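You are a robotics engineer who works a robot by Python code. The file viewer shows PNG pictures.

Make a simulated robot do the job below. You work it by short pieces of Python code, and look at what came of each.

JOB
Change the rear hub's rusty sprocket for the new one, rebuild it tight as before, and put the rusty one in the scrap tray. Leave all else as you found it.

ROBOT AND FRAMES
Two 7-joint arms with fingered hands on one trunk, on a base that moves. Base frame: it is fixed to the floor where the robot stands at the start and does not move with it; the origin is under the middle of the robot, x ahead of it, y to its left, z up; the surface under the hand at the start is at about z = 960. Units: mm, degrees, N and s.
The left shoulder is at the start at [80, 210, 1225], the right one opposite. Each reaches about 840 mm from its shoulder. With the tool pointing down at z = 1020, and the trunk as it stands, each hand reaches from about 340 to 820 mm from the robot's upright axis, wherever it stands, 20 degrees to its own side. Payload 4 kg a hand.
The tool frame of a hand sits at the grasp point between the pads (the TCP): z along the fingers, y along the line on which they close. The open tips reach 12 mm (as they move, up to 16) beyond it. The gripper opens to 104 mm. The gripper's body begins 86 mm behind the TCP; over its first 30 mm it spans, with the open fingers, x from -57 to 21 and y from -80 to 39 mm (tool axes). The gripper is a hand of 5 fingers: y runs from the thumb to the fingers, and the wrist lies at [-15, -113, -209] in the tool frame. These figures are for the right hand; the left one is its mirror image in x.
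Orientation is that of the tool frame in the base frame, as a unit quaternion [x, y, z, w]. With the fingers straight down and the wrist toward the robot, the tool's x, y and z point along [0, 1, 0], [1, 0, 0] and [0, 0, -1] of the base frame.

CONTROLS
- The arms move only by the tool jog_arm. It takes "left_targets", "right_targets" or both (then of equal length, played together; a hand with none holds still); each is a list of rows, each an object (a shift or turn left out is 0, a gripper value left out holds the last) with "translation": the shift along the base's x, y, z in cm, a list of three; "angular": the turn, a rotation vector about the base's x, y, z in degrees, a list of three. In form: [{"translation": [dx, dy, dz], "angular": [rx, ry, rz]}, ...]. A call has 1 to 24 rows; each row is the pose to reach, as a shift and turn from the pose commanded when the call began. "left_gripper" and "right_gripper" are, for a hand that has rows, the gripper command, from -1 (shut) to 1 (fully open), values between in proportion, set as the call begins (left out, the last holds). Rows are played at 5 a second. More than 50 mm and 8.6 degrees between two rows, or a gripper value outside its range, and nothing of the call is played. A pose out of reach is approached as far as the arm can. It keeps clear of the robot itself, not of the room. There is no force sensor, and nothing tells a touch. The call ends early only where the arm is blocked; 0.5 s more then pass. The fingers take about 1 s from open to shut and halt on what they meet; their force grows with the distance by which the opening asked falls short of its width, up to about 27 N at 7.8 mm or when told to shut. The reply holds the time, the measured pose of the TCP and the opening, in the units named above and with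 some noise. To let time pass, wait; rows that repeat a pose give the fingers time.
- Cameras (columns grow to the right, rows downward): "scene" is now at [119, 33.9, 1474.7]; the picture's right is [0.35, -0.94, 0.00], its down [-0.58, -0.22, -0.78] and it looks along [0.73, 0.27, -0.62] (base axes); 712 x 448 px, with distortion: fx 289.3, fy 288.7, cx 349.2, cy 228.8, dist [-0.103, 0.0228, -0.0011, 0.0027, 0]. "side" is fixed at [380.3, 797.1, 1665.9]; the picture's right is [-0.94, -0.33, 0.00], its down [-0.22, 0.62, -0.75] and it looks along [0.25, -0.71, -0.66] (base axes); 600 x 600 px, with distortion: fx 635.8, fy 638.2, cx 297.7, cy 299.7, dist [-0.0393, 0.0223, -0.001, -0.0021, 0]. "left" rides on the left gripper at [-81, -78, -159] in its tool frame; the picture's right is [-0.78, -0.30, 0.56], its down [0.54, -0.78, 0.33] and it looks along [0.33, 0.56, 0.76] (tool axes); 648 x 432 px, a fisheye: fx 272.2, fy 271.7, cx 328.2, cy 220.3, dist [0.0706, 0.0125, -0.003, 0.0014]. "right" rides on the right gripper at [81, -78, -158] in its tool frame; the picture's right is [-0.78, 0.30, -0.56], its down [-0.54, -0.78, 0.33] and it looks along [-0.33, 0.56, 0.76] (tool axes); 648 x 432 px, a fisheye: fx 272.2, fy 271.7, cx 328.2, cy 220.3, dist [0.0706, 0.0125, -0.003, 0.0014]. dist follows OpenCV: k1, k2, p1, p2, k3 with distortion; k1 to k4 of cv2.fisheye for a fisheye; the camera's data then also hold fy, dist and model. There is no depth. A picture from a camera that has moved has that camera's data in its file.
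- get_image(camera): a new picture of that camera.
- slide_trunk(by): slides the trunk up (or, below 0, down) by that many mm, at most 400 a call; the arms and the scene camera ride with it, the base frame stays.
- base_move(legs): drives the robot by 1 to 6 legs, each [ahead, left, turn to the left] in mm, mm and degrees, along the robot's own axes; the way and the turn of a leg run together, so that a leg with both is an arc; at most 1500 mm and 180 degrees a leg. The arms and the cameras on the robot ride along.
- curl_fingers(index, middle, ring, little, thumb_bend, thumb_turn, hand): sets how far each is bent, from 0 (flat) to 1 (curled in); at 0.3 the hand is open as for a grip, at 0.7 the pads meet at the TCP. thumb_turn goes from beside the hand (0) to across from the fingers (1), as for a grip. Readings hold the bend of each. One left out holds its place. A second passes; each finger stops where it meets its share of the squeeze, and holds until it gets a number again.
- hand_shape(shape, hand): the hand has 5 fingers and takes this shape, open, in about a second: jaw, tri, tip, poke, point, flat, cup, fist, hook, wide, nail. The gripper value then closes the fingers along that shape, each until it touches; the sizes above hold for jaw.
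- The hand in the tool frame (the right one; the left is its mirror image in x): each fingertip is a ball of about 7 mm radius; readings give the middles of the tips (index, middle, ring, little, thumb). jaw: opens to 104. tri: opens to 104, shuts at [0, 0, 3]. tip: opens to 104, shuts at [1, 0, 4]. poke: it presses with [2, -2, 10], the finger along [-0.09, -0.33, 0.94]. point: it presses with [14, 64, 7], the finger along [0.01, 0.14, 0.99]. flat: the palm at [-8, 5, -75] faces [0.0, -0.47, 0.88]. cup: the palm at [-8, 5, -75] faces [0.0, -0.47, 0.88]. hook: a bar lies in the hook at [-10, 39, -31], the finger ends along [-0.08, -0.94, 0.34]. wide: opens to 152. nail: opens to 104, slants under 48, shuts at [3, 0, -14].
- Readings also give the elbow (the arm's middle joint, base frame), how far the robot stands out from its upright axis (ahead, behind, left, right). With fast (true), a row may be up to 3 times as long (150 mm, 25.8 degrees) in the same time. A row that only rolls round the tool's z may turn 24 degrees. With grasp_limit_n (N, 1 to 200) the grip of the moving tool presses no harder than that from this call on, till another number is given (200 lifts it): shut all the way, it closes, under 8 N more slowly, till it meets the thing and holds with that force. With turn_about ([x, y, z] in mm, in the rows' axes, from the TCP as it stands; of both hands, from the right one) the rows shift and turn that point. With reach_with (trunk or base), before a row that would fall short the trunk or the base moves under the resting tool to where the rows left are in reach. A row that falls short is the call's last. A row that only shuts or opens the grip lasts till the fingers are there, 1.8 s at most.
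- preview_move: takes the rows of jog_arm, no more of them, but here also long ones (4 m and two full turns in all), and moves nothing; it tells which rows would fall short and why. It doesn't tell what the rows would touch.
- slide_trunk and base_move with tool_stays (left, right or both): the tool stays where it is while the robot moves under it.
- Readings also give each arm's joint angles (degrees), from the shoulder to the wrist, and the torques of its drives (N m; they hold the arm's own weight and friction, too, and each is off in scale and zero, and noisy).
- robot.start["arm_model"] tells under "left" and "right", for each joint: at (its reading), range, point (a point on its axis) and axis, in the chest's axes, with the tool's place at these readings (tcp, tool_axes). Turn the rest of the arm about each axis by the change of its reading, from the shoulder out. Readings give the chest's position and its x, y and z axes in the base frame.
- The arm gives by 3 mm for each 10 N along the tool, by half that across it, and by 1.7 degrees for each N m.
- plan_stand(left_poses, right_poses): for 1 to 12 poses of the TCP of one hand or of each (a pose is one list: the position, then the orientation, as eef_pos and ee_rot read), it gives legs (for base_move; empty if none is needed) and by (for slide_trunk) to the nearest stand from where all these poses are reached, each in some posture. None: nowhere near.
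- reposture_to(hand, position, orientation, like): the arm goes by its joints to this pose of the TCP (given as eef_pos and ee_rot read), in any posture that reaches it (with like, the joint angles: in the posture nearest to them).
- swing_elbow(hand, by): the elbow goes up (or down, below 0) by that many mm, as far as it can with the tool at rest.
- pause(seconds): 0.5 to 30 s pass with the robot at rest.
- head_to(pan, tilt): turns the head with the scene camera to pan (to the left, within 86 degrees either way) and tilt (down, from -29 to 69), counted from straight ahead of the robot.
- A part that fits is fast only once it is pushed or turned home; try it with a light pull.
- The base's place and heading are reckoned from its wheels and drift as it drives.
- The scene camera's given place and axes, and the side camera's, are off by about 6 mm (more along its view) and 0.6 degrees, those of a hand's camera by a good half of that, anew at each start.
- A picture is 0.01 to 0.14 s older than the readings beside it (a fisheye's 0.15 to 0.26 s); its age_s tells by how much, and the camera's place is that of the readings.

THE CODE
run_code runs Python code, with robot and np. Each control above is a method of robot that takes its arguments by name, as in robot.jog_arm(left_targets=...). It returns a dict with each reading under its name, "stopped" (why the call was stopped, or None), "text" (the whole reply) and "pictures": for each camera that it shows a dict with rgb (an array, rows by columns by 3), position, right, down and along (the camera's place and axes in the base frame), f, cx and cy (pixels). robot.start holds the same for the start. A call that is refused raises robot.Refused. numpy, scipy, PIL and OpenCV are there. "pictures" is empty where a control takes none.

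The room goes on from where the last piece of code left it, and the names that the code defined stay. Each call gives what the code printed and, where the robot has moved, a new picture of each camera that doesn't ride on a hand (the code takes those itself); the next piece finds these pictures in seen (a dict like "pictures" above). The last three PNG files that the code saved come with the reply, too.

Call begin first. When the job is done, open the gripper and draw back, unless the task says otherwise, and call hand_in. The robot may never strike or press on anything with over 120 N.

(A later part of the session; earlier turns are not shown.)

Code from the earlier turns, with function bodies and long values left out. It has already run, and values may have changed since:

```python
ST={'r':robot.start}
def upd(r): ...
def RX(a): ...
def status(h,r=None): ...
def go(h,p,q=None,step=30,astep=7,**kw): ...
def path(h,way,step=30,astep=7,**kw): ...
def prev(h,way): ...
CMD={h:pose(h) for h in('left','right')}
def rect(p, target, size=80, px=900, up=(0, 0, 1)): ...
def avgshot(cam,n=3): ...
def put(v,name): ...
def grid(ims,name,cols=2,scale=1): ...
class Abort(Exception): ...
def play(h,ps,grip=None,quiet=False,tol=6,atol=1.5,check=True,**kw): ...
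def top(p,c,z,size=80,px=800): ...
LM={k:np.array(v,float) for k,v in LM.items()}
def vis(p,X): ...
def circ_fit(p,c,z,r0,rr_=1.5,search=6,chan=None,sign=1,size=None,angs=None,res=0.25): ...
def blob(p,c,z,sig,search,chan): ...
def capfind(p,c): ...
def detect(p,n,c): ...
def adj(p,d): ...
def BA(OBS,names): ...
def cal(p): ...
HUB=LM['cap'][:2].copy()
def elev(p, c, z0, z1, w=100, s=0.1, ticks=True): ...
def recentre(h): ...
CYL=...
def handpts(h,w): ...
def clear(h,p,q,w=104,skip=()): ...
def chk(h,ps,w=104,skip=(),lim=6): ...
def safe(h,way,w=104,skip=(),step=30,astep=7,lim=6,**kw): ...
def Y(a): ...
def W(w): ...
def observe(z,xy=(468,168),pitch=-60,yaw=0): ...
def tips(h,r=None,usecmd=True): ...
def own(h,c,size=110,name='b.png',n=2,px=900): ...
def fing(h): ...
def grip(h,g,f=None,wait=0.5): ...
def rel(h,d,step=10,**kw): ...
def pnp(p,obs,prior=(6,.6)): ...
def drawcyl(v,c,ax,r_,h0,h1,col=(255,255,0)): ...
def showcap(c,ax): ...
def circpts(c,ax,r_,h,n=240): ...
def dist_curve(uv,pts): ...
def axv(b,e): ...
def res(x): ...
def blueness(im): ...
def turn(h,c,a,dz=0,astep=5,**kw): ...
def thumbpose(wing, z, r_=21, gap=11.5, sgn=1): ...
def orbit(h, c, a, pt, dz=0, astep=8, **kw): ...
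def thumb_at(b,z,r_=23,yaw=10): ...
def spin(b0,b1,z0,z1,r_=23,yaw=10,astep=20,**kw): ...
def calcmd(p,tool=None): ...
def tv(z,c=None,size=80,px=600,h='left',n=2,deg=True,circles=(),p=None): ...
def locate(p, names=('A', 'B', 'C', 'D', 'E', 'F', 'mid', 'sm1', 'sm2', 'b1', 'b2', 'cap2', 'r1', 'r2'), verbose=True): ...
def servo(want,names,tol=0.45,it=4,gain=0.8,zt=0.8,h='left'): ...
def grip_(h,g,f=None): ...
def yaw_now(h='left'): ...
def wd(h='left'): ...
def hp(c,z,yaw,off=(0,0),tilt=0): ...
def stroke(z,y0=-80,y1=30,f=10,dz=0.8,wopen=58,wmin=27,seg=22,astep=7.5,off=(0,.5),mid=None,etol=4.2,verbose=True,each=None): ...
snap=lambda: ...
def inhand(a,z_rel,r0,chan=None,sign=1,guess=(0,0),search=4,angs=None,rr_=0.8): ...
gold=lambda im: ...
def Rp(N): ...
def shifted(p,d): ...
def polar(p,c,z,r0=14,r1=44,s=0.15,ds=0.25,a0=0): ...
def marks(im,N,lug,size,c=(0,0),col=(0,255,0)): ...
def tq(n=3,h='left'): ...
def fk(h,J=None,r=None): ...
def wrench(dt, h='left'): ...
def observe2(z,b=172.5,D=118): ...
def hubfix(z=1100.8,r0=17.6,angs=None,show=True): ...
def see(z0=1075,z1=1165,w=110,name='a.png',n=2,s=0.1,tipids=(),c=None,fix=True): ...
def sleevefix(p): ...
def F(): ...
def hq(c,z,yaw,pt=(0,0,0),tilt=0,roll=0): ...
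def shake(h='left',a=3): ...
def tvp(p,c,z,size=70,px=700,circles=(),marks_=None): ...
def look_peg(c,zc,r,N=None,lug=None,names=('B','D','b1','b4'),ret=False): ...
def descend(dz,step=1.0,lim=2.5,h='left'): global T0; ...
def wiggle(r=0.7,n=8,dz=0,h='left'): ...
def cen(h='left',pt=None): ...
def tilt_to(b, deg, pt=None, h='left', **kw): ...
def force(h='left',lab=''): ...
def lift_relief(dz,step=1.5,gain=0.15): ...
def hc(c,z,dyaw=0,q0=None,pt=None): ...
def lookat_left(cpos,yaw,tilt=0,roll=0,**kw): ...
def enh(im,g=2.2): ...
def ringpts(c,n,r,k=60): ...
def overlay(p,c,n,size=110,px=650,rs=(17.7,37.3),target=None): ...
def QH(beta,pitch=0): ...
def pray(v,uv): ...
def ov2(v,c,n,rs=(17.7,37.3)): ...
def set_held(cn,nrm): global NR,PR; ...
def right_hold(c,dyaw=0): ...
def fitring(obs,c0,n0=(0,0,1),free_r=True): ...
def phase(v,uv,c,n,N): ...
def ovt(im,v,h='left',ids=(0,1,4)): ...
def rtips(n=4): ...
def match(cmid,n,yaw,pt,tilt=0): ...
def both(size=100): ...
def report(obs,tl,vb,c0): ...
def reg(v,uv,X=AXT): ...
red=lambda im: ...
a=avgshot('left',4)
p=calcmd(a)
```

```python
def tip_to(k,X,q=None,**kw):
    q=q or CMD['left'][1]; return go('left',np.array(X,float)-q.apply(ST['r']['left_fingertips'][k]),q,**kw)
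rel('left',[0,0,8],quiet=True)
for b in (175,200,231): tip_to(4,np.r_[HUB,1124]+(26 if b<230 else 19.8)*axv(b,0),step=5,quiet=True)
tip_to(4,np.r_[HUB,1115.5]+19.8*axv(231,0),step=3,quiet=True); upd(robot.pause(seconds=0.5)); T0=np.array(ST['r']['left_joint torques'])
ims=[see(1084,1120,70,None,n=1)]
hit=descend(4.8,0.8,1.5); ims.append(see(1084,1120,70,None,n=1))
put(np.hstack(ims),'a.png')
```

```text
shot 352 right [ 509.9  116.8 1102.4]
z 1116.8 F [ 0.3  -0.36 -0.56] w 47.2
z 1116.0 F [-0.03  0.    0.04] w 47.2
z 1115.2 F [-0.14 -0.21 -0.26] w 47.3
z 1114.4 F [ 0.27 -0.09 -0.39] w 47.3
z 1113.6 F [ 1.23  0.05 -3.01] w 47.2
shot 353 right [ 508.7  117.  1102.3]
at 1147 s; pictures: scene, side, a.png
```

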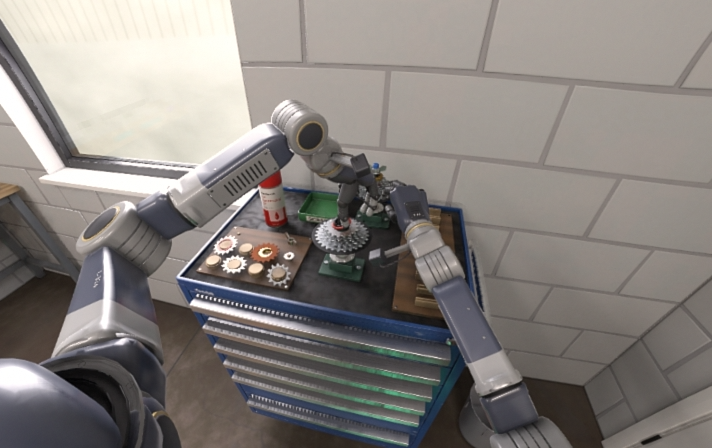

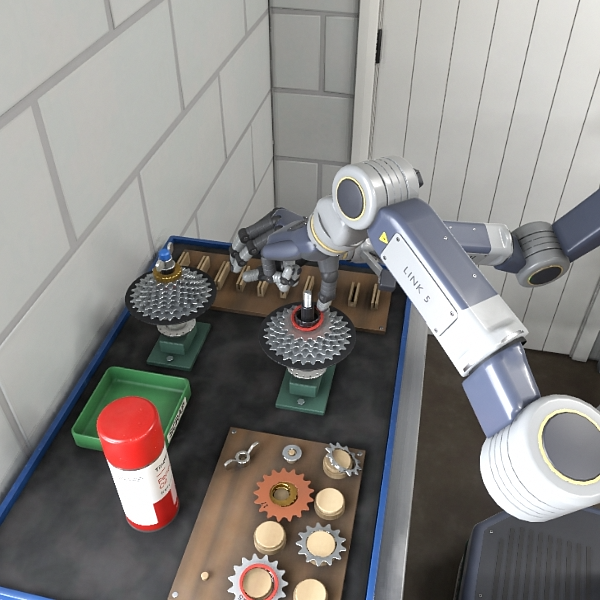

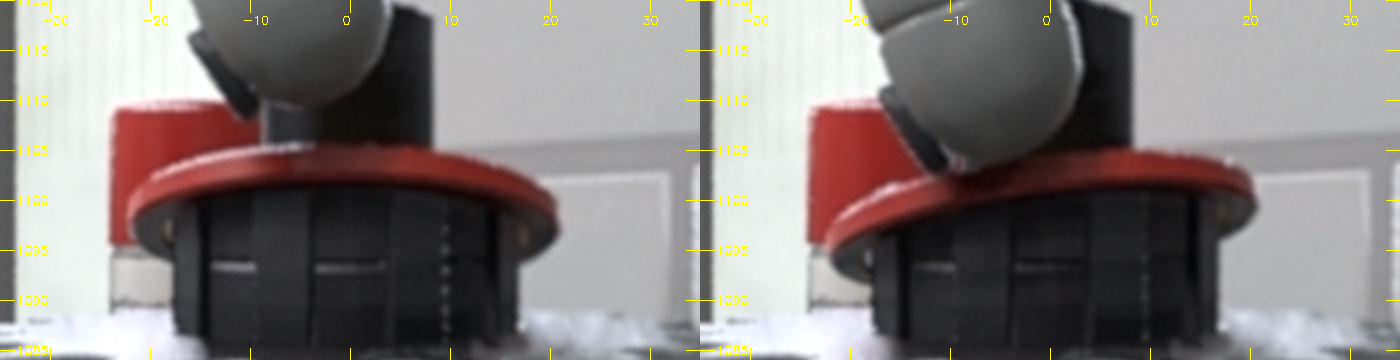

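```python
rel('left',[0,0,4],step=2,quiet=True)
X=np.r_[HUB,1115]+21*axv(264,0)+4*axv(-25,0); tip_to(4,X,step=3,quiet=True); upd(robot.pause(seconds=0.5)); T0=np.array(ST['r']['left_joint torques'])
ims=[see(1084,1120,70,None,n=1)]
hit=descend(5.6,0.8,1.5); ims.append(see(1084,1120,70,None,n=1))
rel('left',1.5*axv(264,0)+[0,0,-0.8],step=0.6,quiet=True); force(); ims.append(see(1084,1120,70,None,n=1))
rel('left',1.0*axv(264,0)+[0,0,5],step=2,quiet=True); force(); ims.append(see(1084,1120,70,None,n=1))
put(np.vstack([np.hstack(ims[:2]),np.hstack(ims[2:])]),'a.png')
```

```text
shot 354 right [ 509.   117.2 1102.1]
z 1117.7 F [-0.35  0.52  0.86] w 47.8
z 1116.9 F [-0.01 -0.01  0.44] w 47.8
z 1116.1 F [-0.46  0.46  0.85] w 47.8
z 1115.3 F [0.06 0.05 0.2 ] w 47.8
z 1114.5 F [-0.21  0.45  0.37] w 47.8
z 1113.7 F [-0.1   0.29  0.68] w 47.8
z 1112.9 F [-0.31  0.27  0.75] w 47.8
shot 355 right [ 509.   117.2 1102.1]
 c [ 601.86  179.5  1101.4 ] F [-0.23  0.33 -0.45] w 47.3
shot 356 right [ 509.   117.1 1102.1]
 c [ 601.75  178.51 1106.4 ] F [-0.29  0.18  0.42] w 47.5
shot 357 right [ 509.   117.2 1102.1]
at 1160 s; pictures: scene, side, a.png
```

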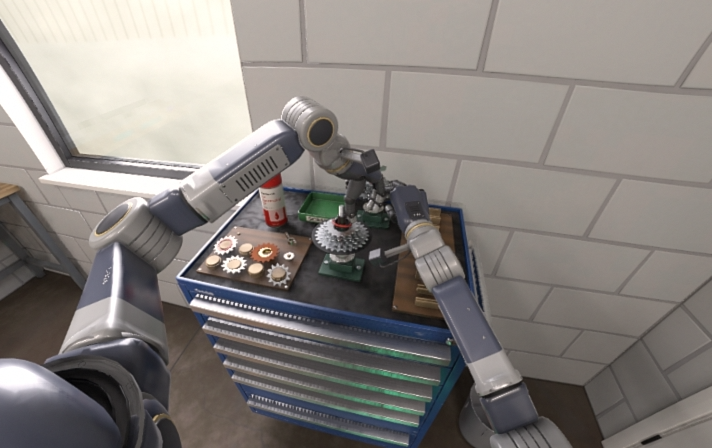

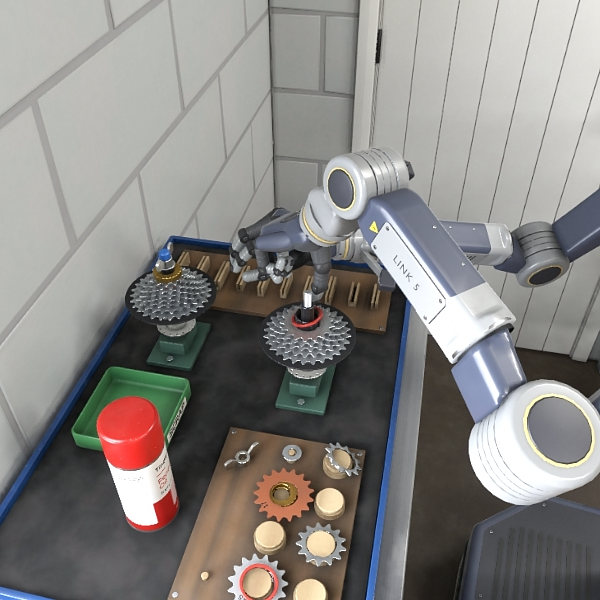

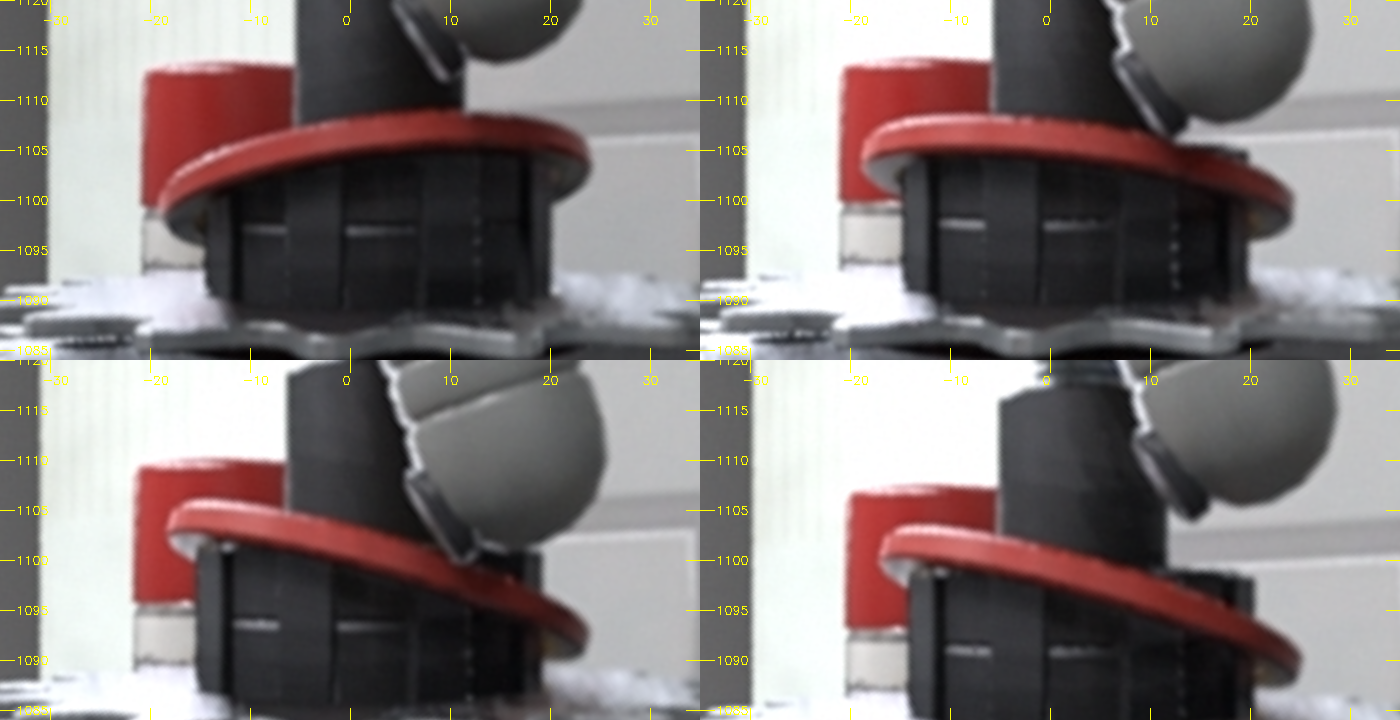

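```python
import inspect
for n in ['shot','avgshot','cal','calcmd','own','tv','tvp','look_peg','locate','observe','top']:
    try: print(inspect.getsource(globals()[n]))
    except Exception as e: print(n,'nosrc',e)
print(CYL); print(LM)
for k in ['S4PICK','S3PICK','S2PICK']:
    print(k, globals()[k][0], globals()[k][1].as_rotvec(degrees=True))
status('left'); status('right'); fing('left')
see(1075,1135,90,'a.png',fix=False,tipids=(4,0,1))
put(tv(1102,size=90,px=800),'b.png')
```

```text
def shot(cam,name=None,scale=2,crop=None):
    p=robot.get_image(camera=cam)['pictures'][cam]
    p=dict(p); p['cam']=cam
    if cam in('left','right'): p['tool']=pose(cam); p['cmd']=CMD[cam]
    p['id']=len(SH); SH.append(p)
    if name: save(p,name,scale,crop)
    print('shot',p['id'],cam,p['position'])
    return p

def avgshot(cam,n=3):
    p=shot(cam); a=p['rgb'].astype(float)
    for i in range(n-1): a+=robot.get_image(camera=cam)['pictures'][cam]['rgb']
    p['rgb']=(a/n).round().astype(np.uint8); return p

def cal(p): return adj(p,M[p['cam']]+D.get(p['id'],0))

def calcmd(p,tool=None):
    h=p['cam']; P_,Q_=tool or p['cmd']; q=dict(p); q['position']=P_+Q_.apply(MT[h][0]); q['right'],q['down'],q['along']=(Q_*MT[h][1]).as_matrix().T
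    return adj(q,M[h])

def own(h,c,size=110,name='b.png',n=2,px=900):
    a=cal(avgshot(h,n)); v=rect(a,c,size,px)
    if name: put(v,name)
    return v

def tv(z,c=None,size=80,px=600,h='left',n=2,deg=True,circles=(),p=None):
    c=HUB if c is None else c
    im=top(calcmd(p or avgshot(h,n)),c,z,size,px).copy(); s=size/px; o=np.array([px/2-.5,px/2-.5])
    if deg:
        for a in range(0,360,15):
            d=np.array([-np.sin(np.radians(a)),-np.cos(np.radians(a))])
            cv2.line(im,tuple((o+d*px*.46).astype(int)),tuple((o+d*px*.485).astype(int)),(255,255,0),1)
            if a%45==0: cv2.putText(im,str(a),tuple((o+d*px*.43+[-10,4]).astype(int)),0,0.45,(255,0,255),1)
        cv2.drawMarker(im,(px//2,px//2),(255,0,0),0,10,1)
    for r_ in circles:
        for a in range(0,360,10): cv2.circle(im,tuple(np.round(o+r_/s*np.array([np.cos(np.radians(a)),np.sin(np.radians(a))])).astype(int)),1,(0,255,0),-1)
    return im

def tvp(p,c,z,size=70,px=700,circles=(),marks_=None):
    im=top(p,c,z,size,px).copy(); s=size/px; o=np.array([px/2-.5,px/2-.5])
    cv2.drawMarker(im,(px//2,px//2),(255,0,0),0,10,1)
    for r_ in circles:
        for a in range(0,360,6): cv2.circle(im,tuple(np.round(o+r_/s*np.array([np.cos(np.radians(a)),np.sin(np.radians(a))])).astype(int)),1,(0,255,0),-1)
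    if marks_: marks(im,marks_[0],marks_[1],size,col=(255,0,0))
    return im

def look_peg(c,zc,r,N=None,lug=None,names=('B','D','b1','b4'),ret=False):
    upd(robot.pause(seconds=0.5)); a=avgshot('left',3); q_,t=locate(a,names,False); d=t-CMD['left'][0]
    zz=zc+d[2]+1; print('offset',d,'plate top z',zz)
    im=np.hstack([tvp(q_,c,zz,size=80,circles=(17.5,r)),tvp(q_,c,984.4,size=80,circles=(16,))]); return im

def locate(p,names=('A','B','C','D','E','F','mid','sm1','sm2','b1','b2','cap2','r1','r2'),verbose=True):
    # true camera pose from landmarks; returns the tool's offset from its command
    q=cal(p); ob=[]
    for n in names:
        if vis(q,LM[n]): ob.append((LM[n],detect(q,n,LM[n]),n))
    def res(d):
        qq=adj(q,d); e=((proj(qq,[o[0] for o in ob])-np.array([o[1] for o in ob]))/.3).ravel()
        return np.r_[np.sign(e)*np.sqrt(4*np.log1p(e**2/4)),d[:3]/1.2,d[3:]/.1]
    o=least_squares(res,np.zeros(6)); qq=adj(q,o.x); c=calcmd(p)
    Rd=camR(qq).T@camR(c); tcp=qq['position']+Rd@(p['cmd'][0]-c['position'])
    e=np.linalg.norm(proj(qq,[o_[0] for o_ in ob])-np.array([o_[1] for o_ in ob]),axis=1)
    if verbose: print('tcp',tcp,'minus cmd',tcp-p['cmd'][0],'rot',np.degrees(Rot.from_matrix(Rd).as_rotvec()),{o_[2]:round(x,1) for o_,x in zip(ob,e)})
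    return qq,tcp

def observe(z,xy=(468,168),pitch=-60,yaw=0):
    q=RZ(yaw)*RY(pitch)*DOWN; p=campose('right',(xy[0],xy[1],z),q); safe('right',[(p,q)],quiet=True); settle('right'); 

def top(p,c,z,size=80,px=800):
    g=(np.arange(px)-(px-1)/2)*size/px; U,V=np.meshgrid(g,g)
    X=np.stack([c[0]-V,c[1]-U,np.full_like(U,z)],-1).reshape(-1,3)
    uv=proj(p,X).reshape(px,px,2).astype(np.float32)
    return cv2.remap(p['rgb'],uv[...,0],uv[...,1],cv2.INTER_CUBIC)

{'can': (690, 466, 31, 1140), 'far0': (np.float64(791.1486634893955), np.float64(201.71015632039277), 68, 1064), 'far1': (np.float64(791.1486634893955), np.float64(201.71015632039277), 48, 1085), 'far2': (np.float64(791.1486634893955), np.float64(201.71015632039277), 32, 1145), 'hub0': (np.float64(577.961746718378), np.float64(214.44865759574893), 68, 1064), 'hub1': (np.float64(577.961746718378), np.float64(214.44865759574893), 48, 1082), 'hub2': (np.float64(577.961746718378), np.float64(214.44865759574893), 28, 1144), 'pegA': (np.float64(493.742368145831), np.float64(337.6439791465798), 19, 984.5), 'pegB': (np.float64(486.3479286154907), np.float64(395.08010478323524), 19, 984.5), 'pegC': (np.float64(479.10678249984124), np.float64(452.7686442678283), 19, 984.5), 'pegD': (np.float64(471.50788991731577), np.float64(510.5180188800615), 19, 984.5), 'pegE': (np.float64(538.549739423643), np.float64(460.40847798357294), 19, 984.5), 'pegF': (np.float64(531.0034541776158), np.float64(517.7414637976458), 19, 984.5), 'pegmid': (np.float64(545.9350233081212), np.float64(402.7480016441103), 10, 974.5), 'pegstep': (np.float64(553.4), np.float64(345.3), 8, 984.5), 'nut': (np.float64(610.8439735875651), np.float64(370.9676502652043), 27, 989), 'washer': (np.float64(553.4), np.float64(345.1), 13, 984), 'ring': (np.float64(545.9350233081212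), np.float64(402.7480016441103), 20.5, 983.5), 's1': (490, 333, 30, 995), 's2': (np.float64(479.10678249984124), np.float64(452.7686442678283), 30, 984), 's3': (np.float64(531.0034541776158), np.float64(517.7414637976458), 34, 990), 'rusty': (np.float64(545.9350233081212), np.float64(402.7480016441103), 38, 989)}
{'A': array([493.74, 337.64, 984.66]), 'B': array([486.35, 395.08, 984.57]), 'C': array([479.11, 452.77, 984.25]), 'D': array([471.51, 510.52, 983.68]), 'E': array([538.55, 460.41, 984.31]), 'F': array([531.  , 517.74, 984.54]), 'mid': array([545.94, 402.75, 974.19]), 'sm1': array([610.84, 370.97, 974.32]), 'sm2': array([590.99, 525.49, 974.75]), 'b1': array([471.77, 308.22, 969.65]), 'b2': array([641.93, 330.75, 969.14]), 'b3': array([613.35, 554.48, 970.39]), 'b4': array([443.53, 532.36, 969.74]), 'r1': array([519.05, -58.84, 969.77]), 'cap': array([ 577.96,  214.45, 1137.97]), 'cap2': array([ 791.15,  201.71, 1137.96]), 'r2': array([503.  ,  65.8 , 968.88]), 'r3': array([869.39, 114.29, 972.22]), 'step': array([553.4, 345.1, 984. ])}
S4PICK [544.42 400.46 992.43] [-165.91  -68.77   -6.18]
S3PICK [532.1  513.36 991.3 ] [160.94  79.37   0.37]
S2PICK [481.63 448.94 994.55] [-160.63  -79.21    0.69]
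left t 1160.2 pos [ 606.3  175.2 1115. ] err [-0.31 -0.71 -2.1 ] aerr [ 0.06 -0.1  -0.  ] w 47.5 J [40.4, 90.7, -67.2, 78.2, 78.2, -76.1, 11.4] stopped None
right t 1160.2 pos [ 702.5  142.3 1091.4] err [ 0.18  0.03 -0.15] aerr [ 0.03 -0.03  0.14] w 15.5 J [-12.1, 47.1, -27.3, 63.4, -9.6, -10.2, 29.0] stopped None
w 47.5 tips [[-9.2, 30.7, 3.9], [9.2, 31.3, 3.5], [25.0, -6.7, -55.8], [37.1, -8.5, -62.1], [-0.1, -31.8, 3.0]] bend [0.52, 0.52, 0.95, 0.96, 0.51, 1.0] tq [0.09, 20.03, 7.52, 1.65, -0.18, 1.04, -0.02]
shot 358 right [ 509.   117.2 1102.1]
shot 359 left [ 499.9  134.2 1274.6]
at 1160 s; pictures: a.png, b.png
```

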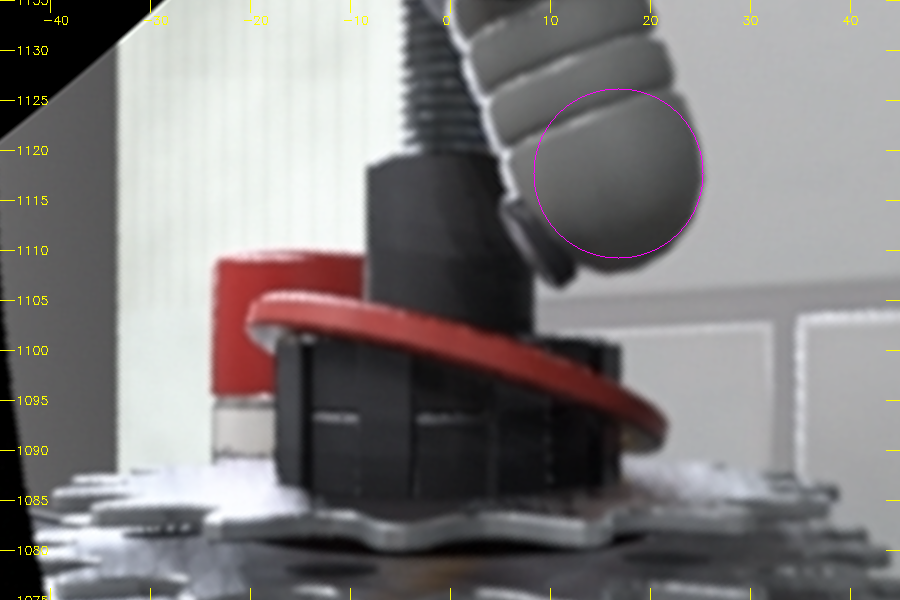

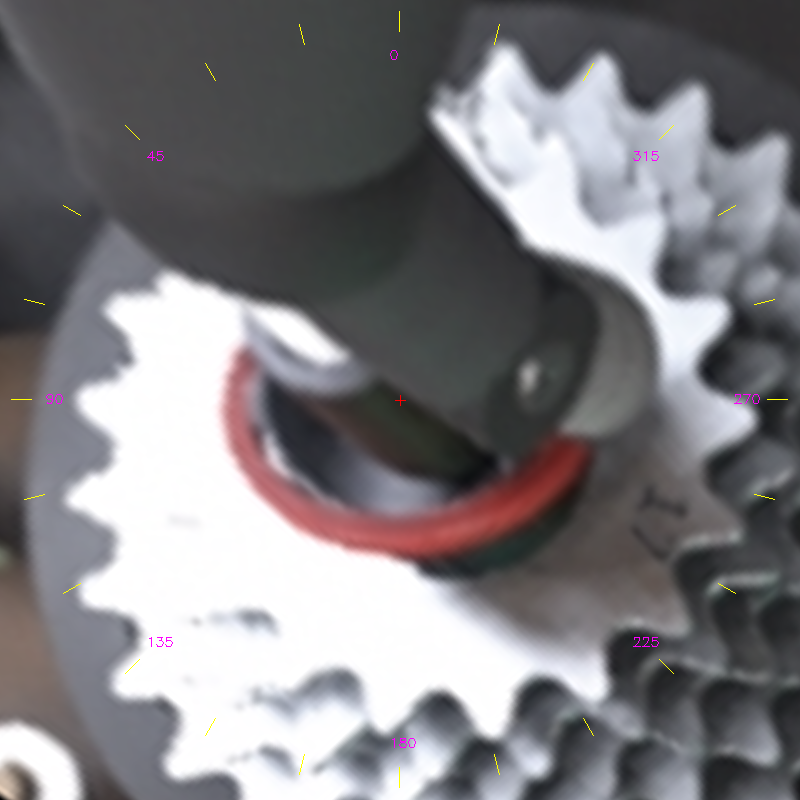

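```python
rel('left',[0,0,8],quiet=True)
grip_('left',W(66),3)
p,q=CMD['left']
print(p, tips('left')[[0,1,4]]-np.r_[HUB,0])
```

```text
[ 606.61  175.91 1125.1 ] [[  60.78  -63.34 1121.3 ]
 [  68.63  -47.91 1120.5 ]
 [  -8.58  -21.84 1121.9 ]]
at 1162 s; pictures: scene, side
```

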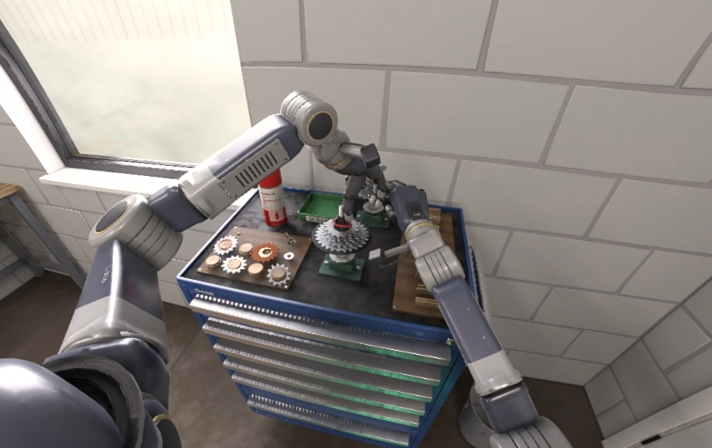

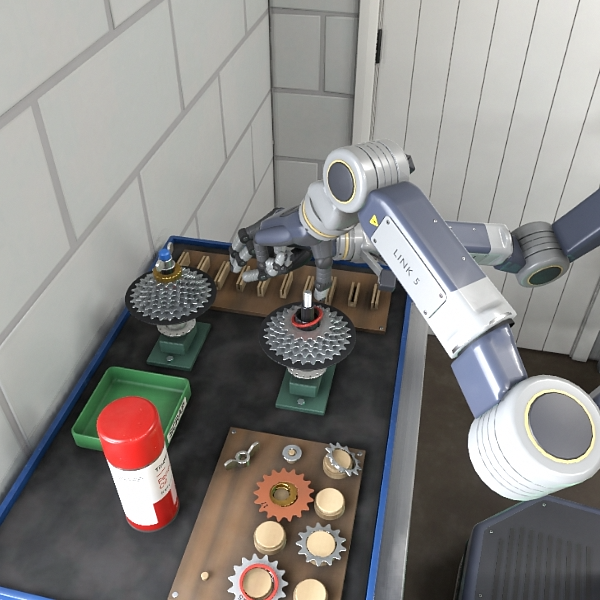

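```python
p,q=CMD['left']
path('left',[(np.r_[p[:2],1160],q),hp(HUB,1160,0),hp(HUB,1122,0)],step=15,quiet=True)
upd(robot.pause(seconds=0.5)); status('left'); fing('left')
see(1075,1135,100,'a.png',fix=False,tipids=(4,0,1))
a=avgshot('left',3); c=np.r_[HUB,1097]
vb=rect(calcmd(a),c,80,800); put(vb,'b.png'); va=rect(ST['obs'],c,80,800); put(va,'c.png')
```

```text
left t 1165.2 pos [ 577.7  215.7 1120.9] err [-0.26  1.25 -1.1 ] aerr [-0.08 -0.08 -0.16] w 64.7 J [46.7, 95.0, -70.4, 89.2, 69.9, -81.9, 41.6] stopped None
w 64.7 tips [[-8.9, 39.6, 3.8], [8.4, 40.2, 4.6], [25.0, -6.7, -55.8], [37.1, -8.5, -62.1], [-0.6, -40.8, 3.2]] bend [0.45, 0.45, 0.95, 0.96, 0.46, 1.0] tq [0.06, 19.13, 7.62, 0.29, -0.6, 0.82, 0.0]
shot 360 right [ 509.   117.2 1102.1]
shot 361 left [ 498.7  134.2 1279.7]
at 1165 s; pictures: scene, side, a.png, b.png, c.png
```

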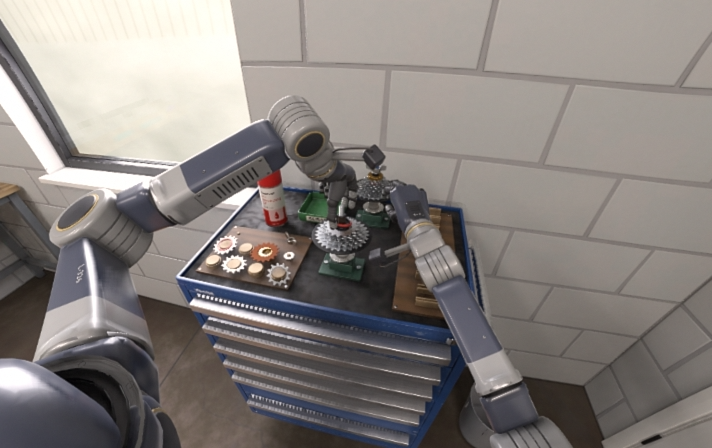

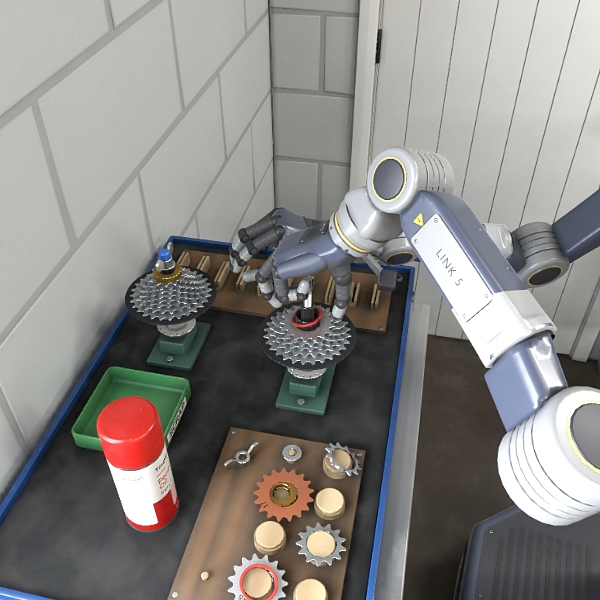

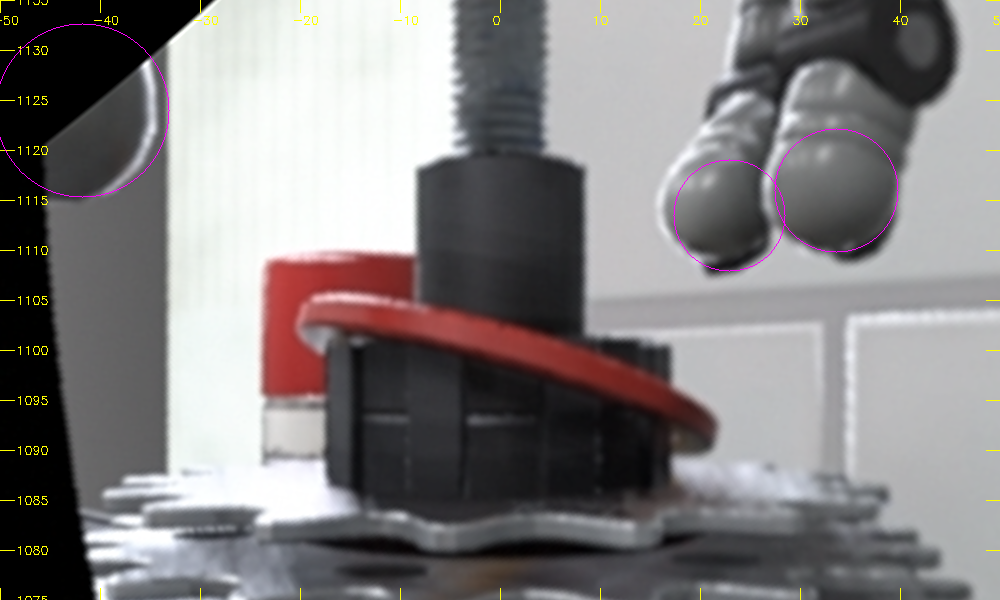

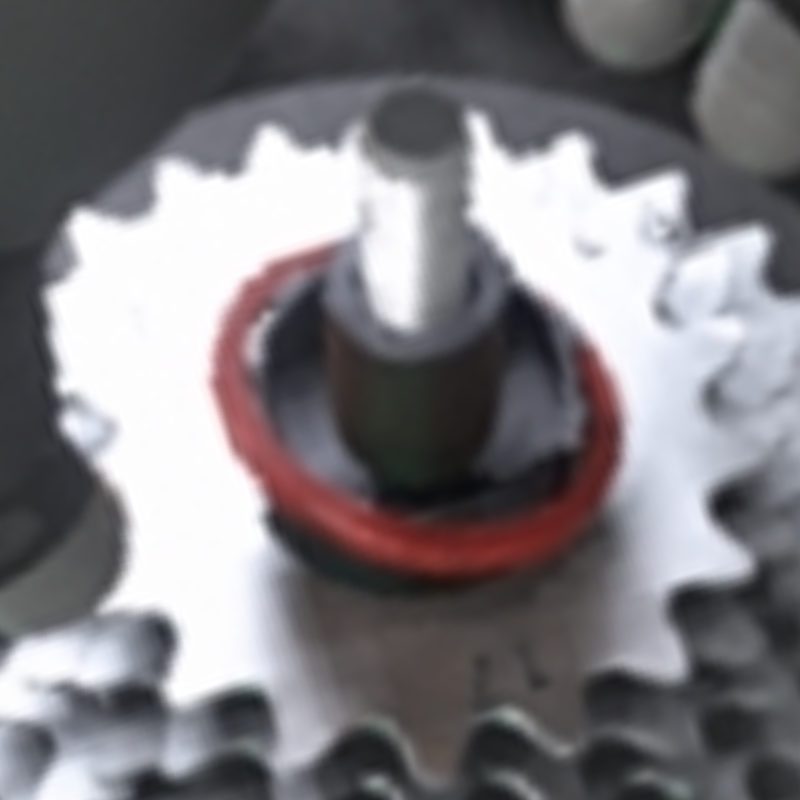

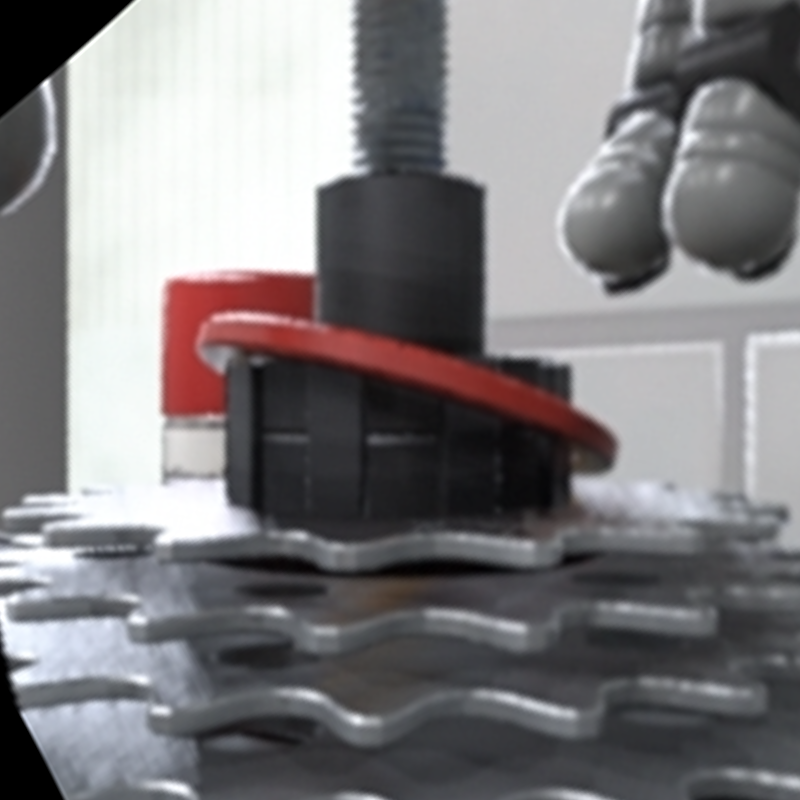

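```python
go('left',*hp(HUB+[-10,0],1104,0),step=6,quiet=True)
T0=tq(3); descend(4,1,1.5)
see(1075,1125,100,'a.png',fix=False,tipids=(4,0,1)); status('left')
put(tv(1094,size=100,px=800,circles=(21.5,)),'b.png')
```

```text
z 1103.0 F [-1.46  0.07  1.73] w 64.7
z 1102.0 F [-0.29 -0.01 -0.12] w 64.7
z 1101.0 F [-0.62  0.1   0.13] w 64.7
z 1100.0 F [-0.14 -0.17 -1.66] w 65.1
shot 362 right [ 508.8  117.1 1102.2]
left t 1172.1 pos [ 568.1  214.6 1098.4] err [ 0.14  0.15 -1.6 ] aerr [ 0.   -0.16  0.  ] w 65.1 J [48.9, 91.7, -72.8, 93.8, 66.9, -80.1, 43.9] stopped None
shot 363 left [ 488.8  134.8 1258.7]
at 1172 s; pictures: scene, side, a.png, b.png
```

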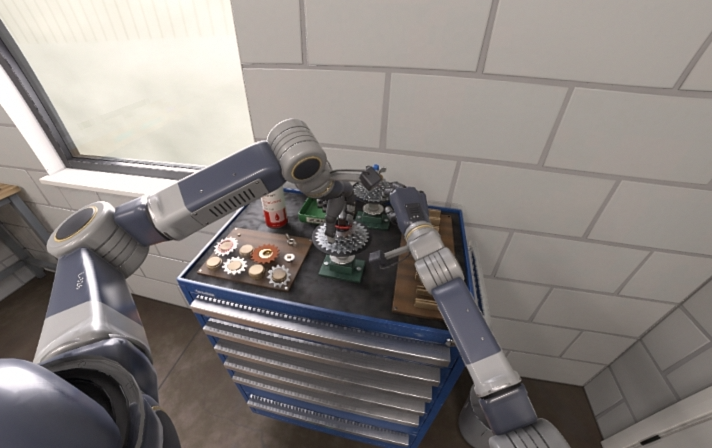

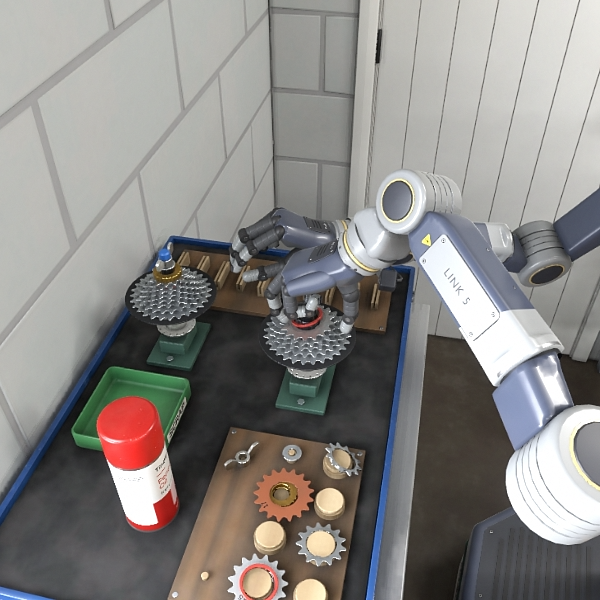

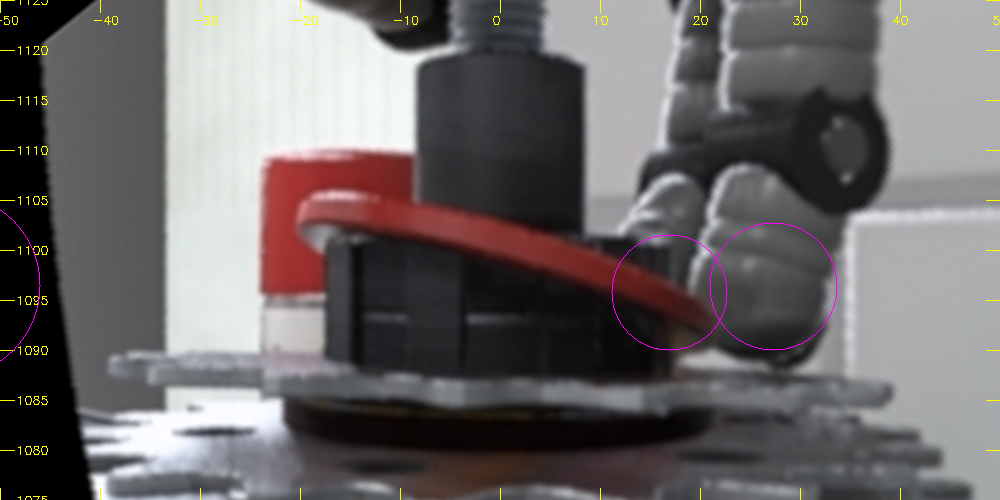

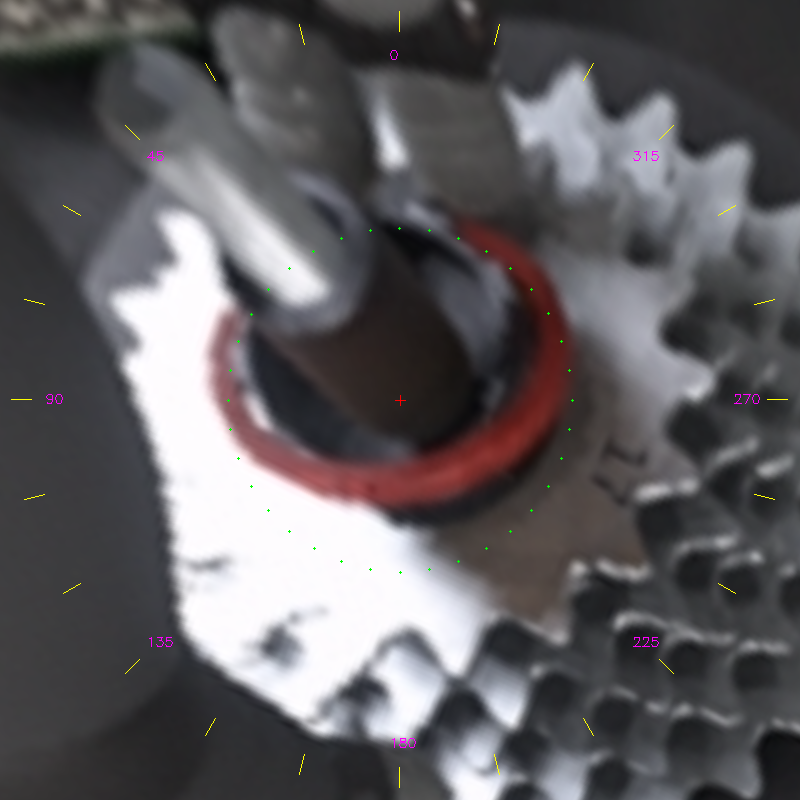

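```python
rel('left',[0,0,1.0],quiet=True); T0=tq(3)
for k in range(5):
    rel('left',[-1,0,0],quiet=True); upd(robot.pause(seconds=0.5)); f=wrench(np.array(ST['r']['left_joint torques'])-T0); print(CMD['left'][0],f[:3],ST['r']['left_width'],ST['r']['left_fingertips'][:2])
    if f[0]<-2.5: break
see(1075,1125,100,'a.png',fix=False,tipids=(4,0,1)); status('left')
put(tv(1094,size=100,px=800,circles=(21.5,)),'b.png')
```

```text
[ 566.96  214.45 1101.  ] [-0.06 -0.44  0.36] 65.2 [[-8.9, 39.6, 3.8], [8.5, 39.9, 2.7]]
[ 565.96  214.45 1101.  ] [ 0.76 -0.1  -0.81] 65.2 [[-8.9, 39.6, 3.8], [8.5, 39.9, 2.7]]
[ 564.96  214.45 1101.  ] [ 0.37 -0.06 -0.66] 65.0 [[-8.9, 39.6, 3.8], [8.5, 39.9, 2.7]]
[ 563.96  214.45 1101.  ] [ 0.21 -0.25 -0.74] 65.1 [[-8.9, 39.6, 3.8], [8.5, 39.9, 2.7]]
[ 562.96  214.45 1101.  ] [-1.18  0.17 -2.95] 65.6 [[-8.9, 39.6, 3.8], [8.6, 40.9, 3.7]]
shot 364 right [ 509.   117.1 1102.1]
left t 1179.6 pos [ 562.3  215.6 1099.1] err [-0.66  1.15 -1.9 ] aerr [-0.16 -0.16 -0.16] w 65.6 J [49.6, 91.5, -72.4, 95.2, 66.9, -80.6, 44.4] stopped None
shot 365 left [ 481.6  134.5 1258.6]
at 1180 s; pictures: scene, side, a.png, b.png
```

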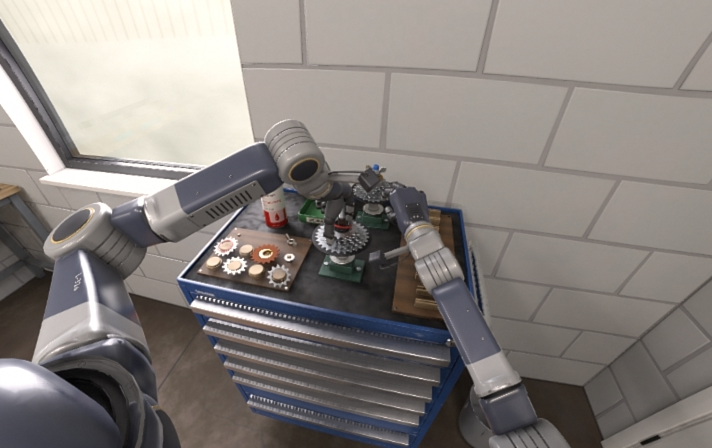

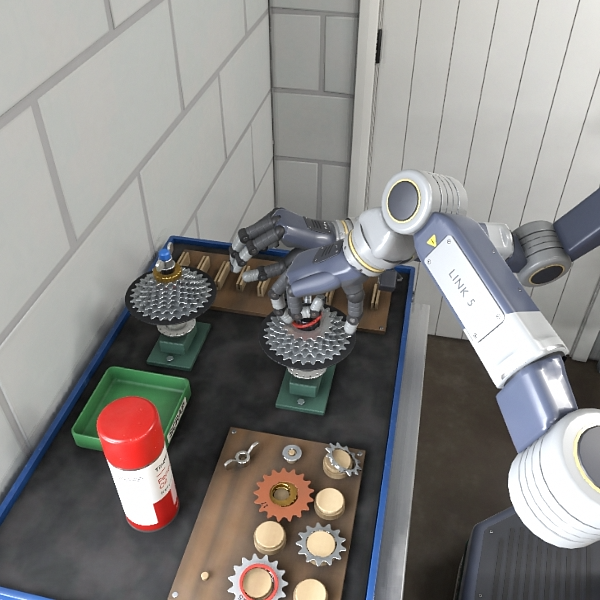

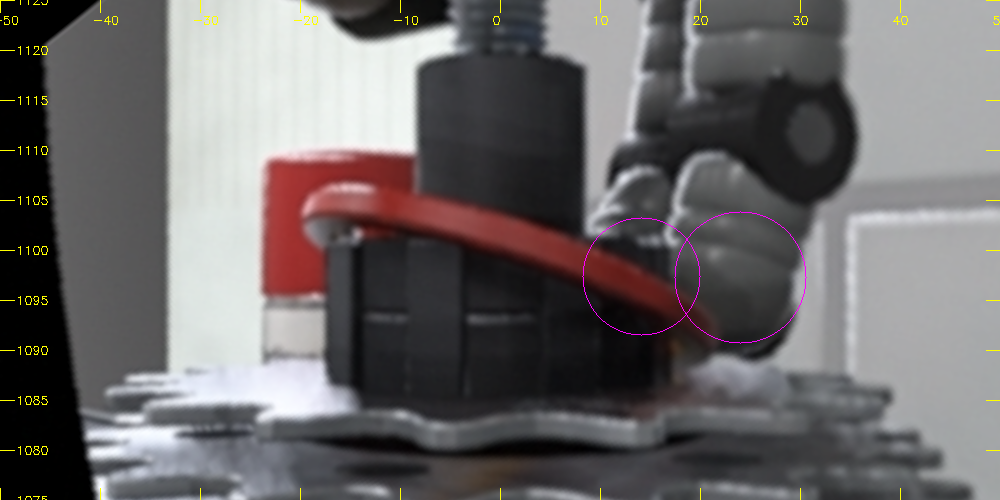

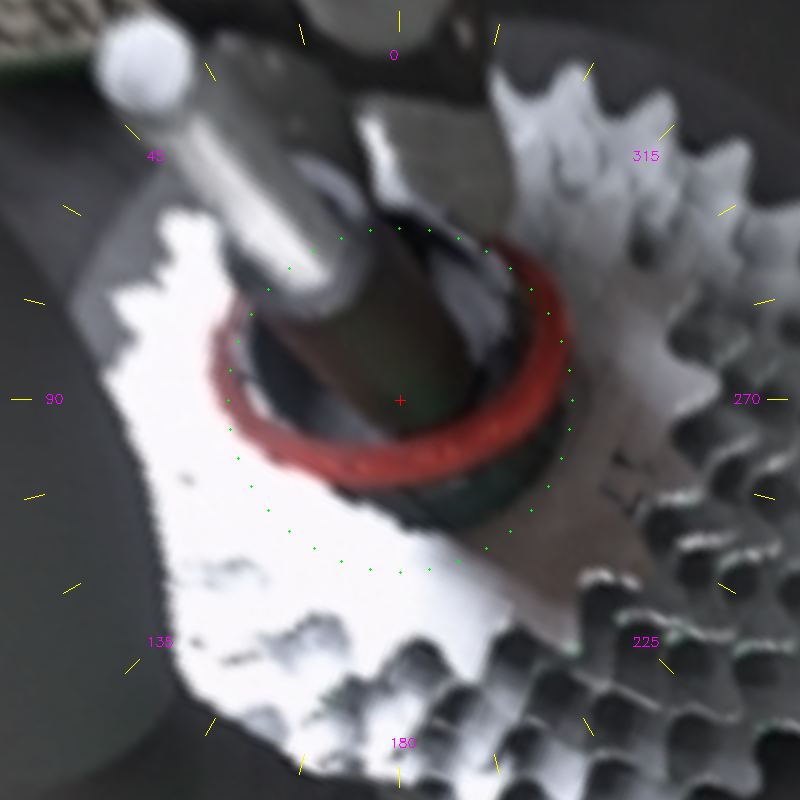

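```python
ims=[]
for k,d in enumerate([(-1.2,0,1),(-0.5,0,1.5),(-0.3,0,1.5),(0,0,1.5)]):
    rel('left',d,quiet=True); upd(robot.pause(seconds=0.5)); f=wrench(np.array(ST['r']['left_joint torques'])-T0); print(CMD['left'][0],f[:3],ST['r']['left_width'],ST['r']['left_fingertips'][:2])
    ims.append(see(1080,1115,70,None,fix=False,n=1))
grid(ims,'a.png',2)
```

```text
[ 561.76  214.45 1102.  ] [-2.57  0.03 -2.43] 65.3 [[-8.4, 40.8, 4.5], [9.3, 39.5, 2.1]]
shot 366 right [ 509.2  117.1 1102. ]
[ 561.26  214.45 1103.5 ] [-1.9   0.04  0.05] 64.5 [[-9.5, 40.0, 3.3], [8.6, 40.6, 4.3]]
shot 367 right [ 509.2  117.2 1102. ]
[ 560.96  214.45 1105.  ] [-1.97  0.38 -0.02] 65.1 [[-9.5, 40.0, 3.3], [8.7, 40.7, 3.9]]
shot 368 right [ 509.2  117.1 1102. ]
[ 560.96  214.45 1106.5 ] [-1.65  0.8  -1.82] 65.2 [[-7.4, 39.5, 4.3], [8.7, 40.7, 3.9]]
shot 369 right [ 509.2  117.1 1102. ]
at 1184 s; pictures: scene, side, a.png
```

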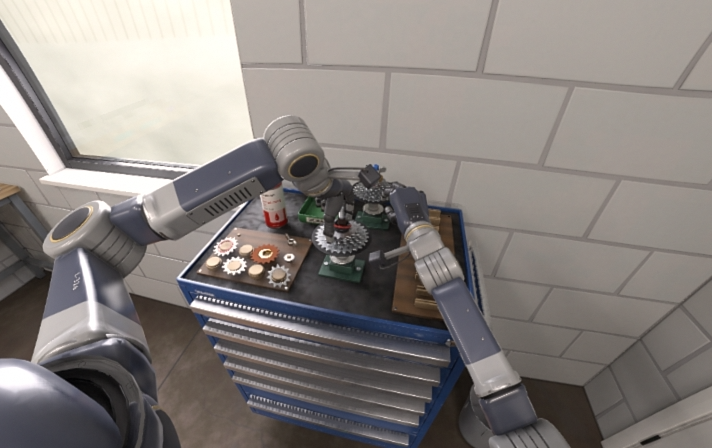

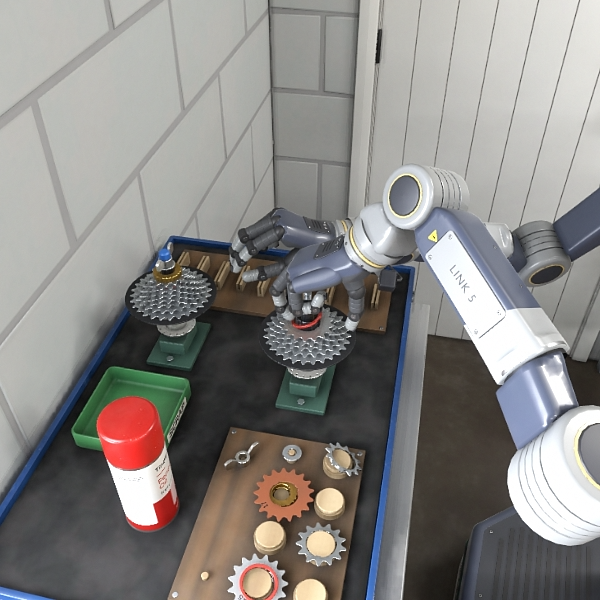

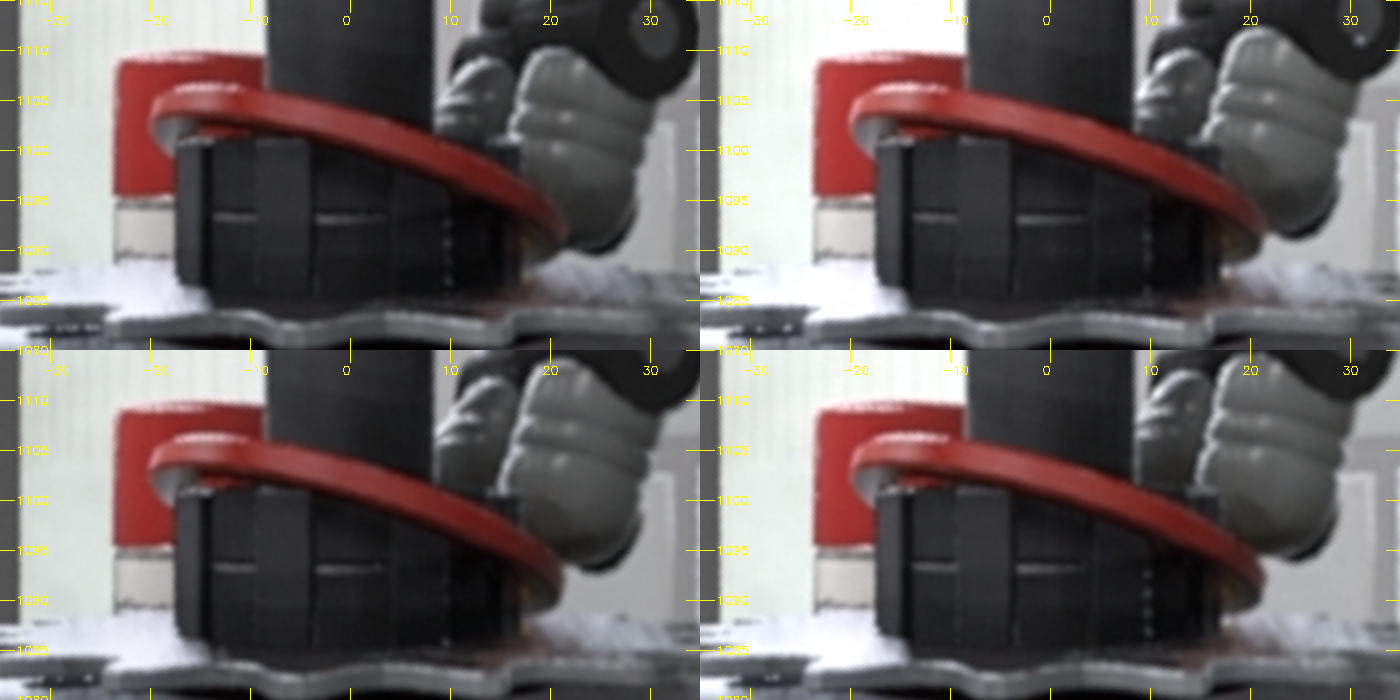

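```python
rel('left',[4,0,1],quiet=True); rel('left',[3,0,14],quiet=True)
grip_('left',W(58),3)
way=[hp(HUB,1125,y) for y in (0,-20,-40,-60,-83)]
print(prev('left',way))
path('left',way,quiet=True); status('left')
see(1075,1135,100,'a.png',fix=False,tipids=(4,0,1))
a=avgshot('left',3); c=np.r_[HUB,1097]
n=np.array([np.sin(np.radians(22))*np.cos(np.radians(7)),np.sin(np.radians(22))*np.sin(np.radians(7)),np.cos(np.radians(22))])
cr=np.r_[HUB+1.4*axv(7,0)[:2],1096.8]
vb=rect(calcmd(a),c,80,700); va=rect(ST['obs'],c,80,700); put(np.hstack([ov2(va,cr,n,(21.5,)),ov2(vb,cr+1.6*n,n,(21.5,17.7))]),'b.png')
```

```text
every row is in reach
left fingertips at the last pose, as now bent (base frame): [[574.0, 178.0, 1120.0], [591.0, 180.0, 1121.0], [601.0, 224.0, 1179.0], [612.0, 227.0, 1186.0], [573.0, 251.0, 1121.0]]
{'stopped': None, 'text': 'every row is in reach\nleft fingertips at the last pose, as now bent (base frame): [[574.0, 178.0, 1120.0], [591.0, 180.0, 1121.0], [601.0, 224.0, 1179.0], [612.0, 227.0, 1186.0], [573.0, 251.0, 1121.0]]', 'every row is in reach': '', 'left fingertips at the last pose, as now bent (base frame)': [[574.0, 178.0, 1120.0], [591.0, 180.0, 1121.0], [601.0, 224.0, 1179.0], [612.0, 227.0, 1186.0], [573.0, 251.0, 1121.0]], 'pictures': {}}
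left t 1190.5 pos [ 577.9  215.3 1123.3] err [-0.06  0.85 -1.7 ] aerr [-0.11 -0.01 -0.23] w 58.0 J [36.3, 90.5, -59.6, 52.1, 105.8, -98.2, -61.4] stopped None
shot 370 right [ 508.9  117.3 1102.3]
shot 371 left [ 488.4  283.2 1281.7]
at 1190 s; pictures: scene, side, a.png, b.png
```

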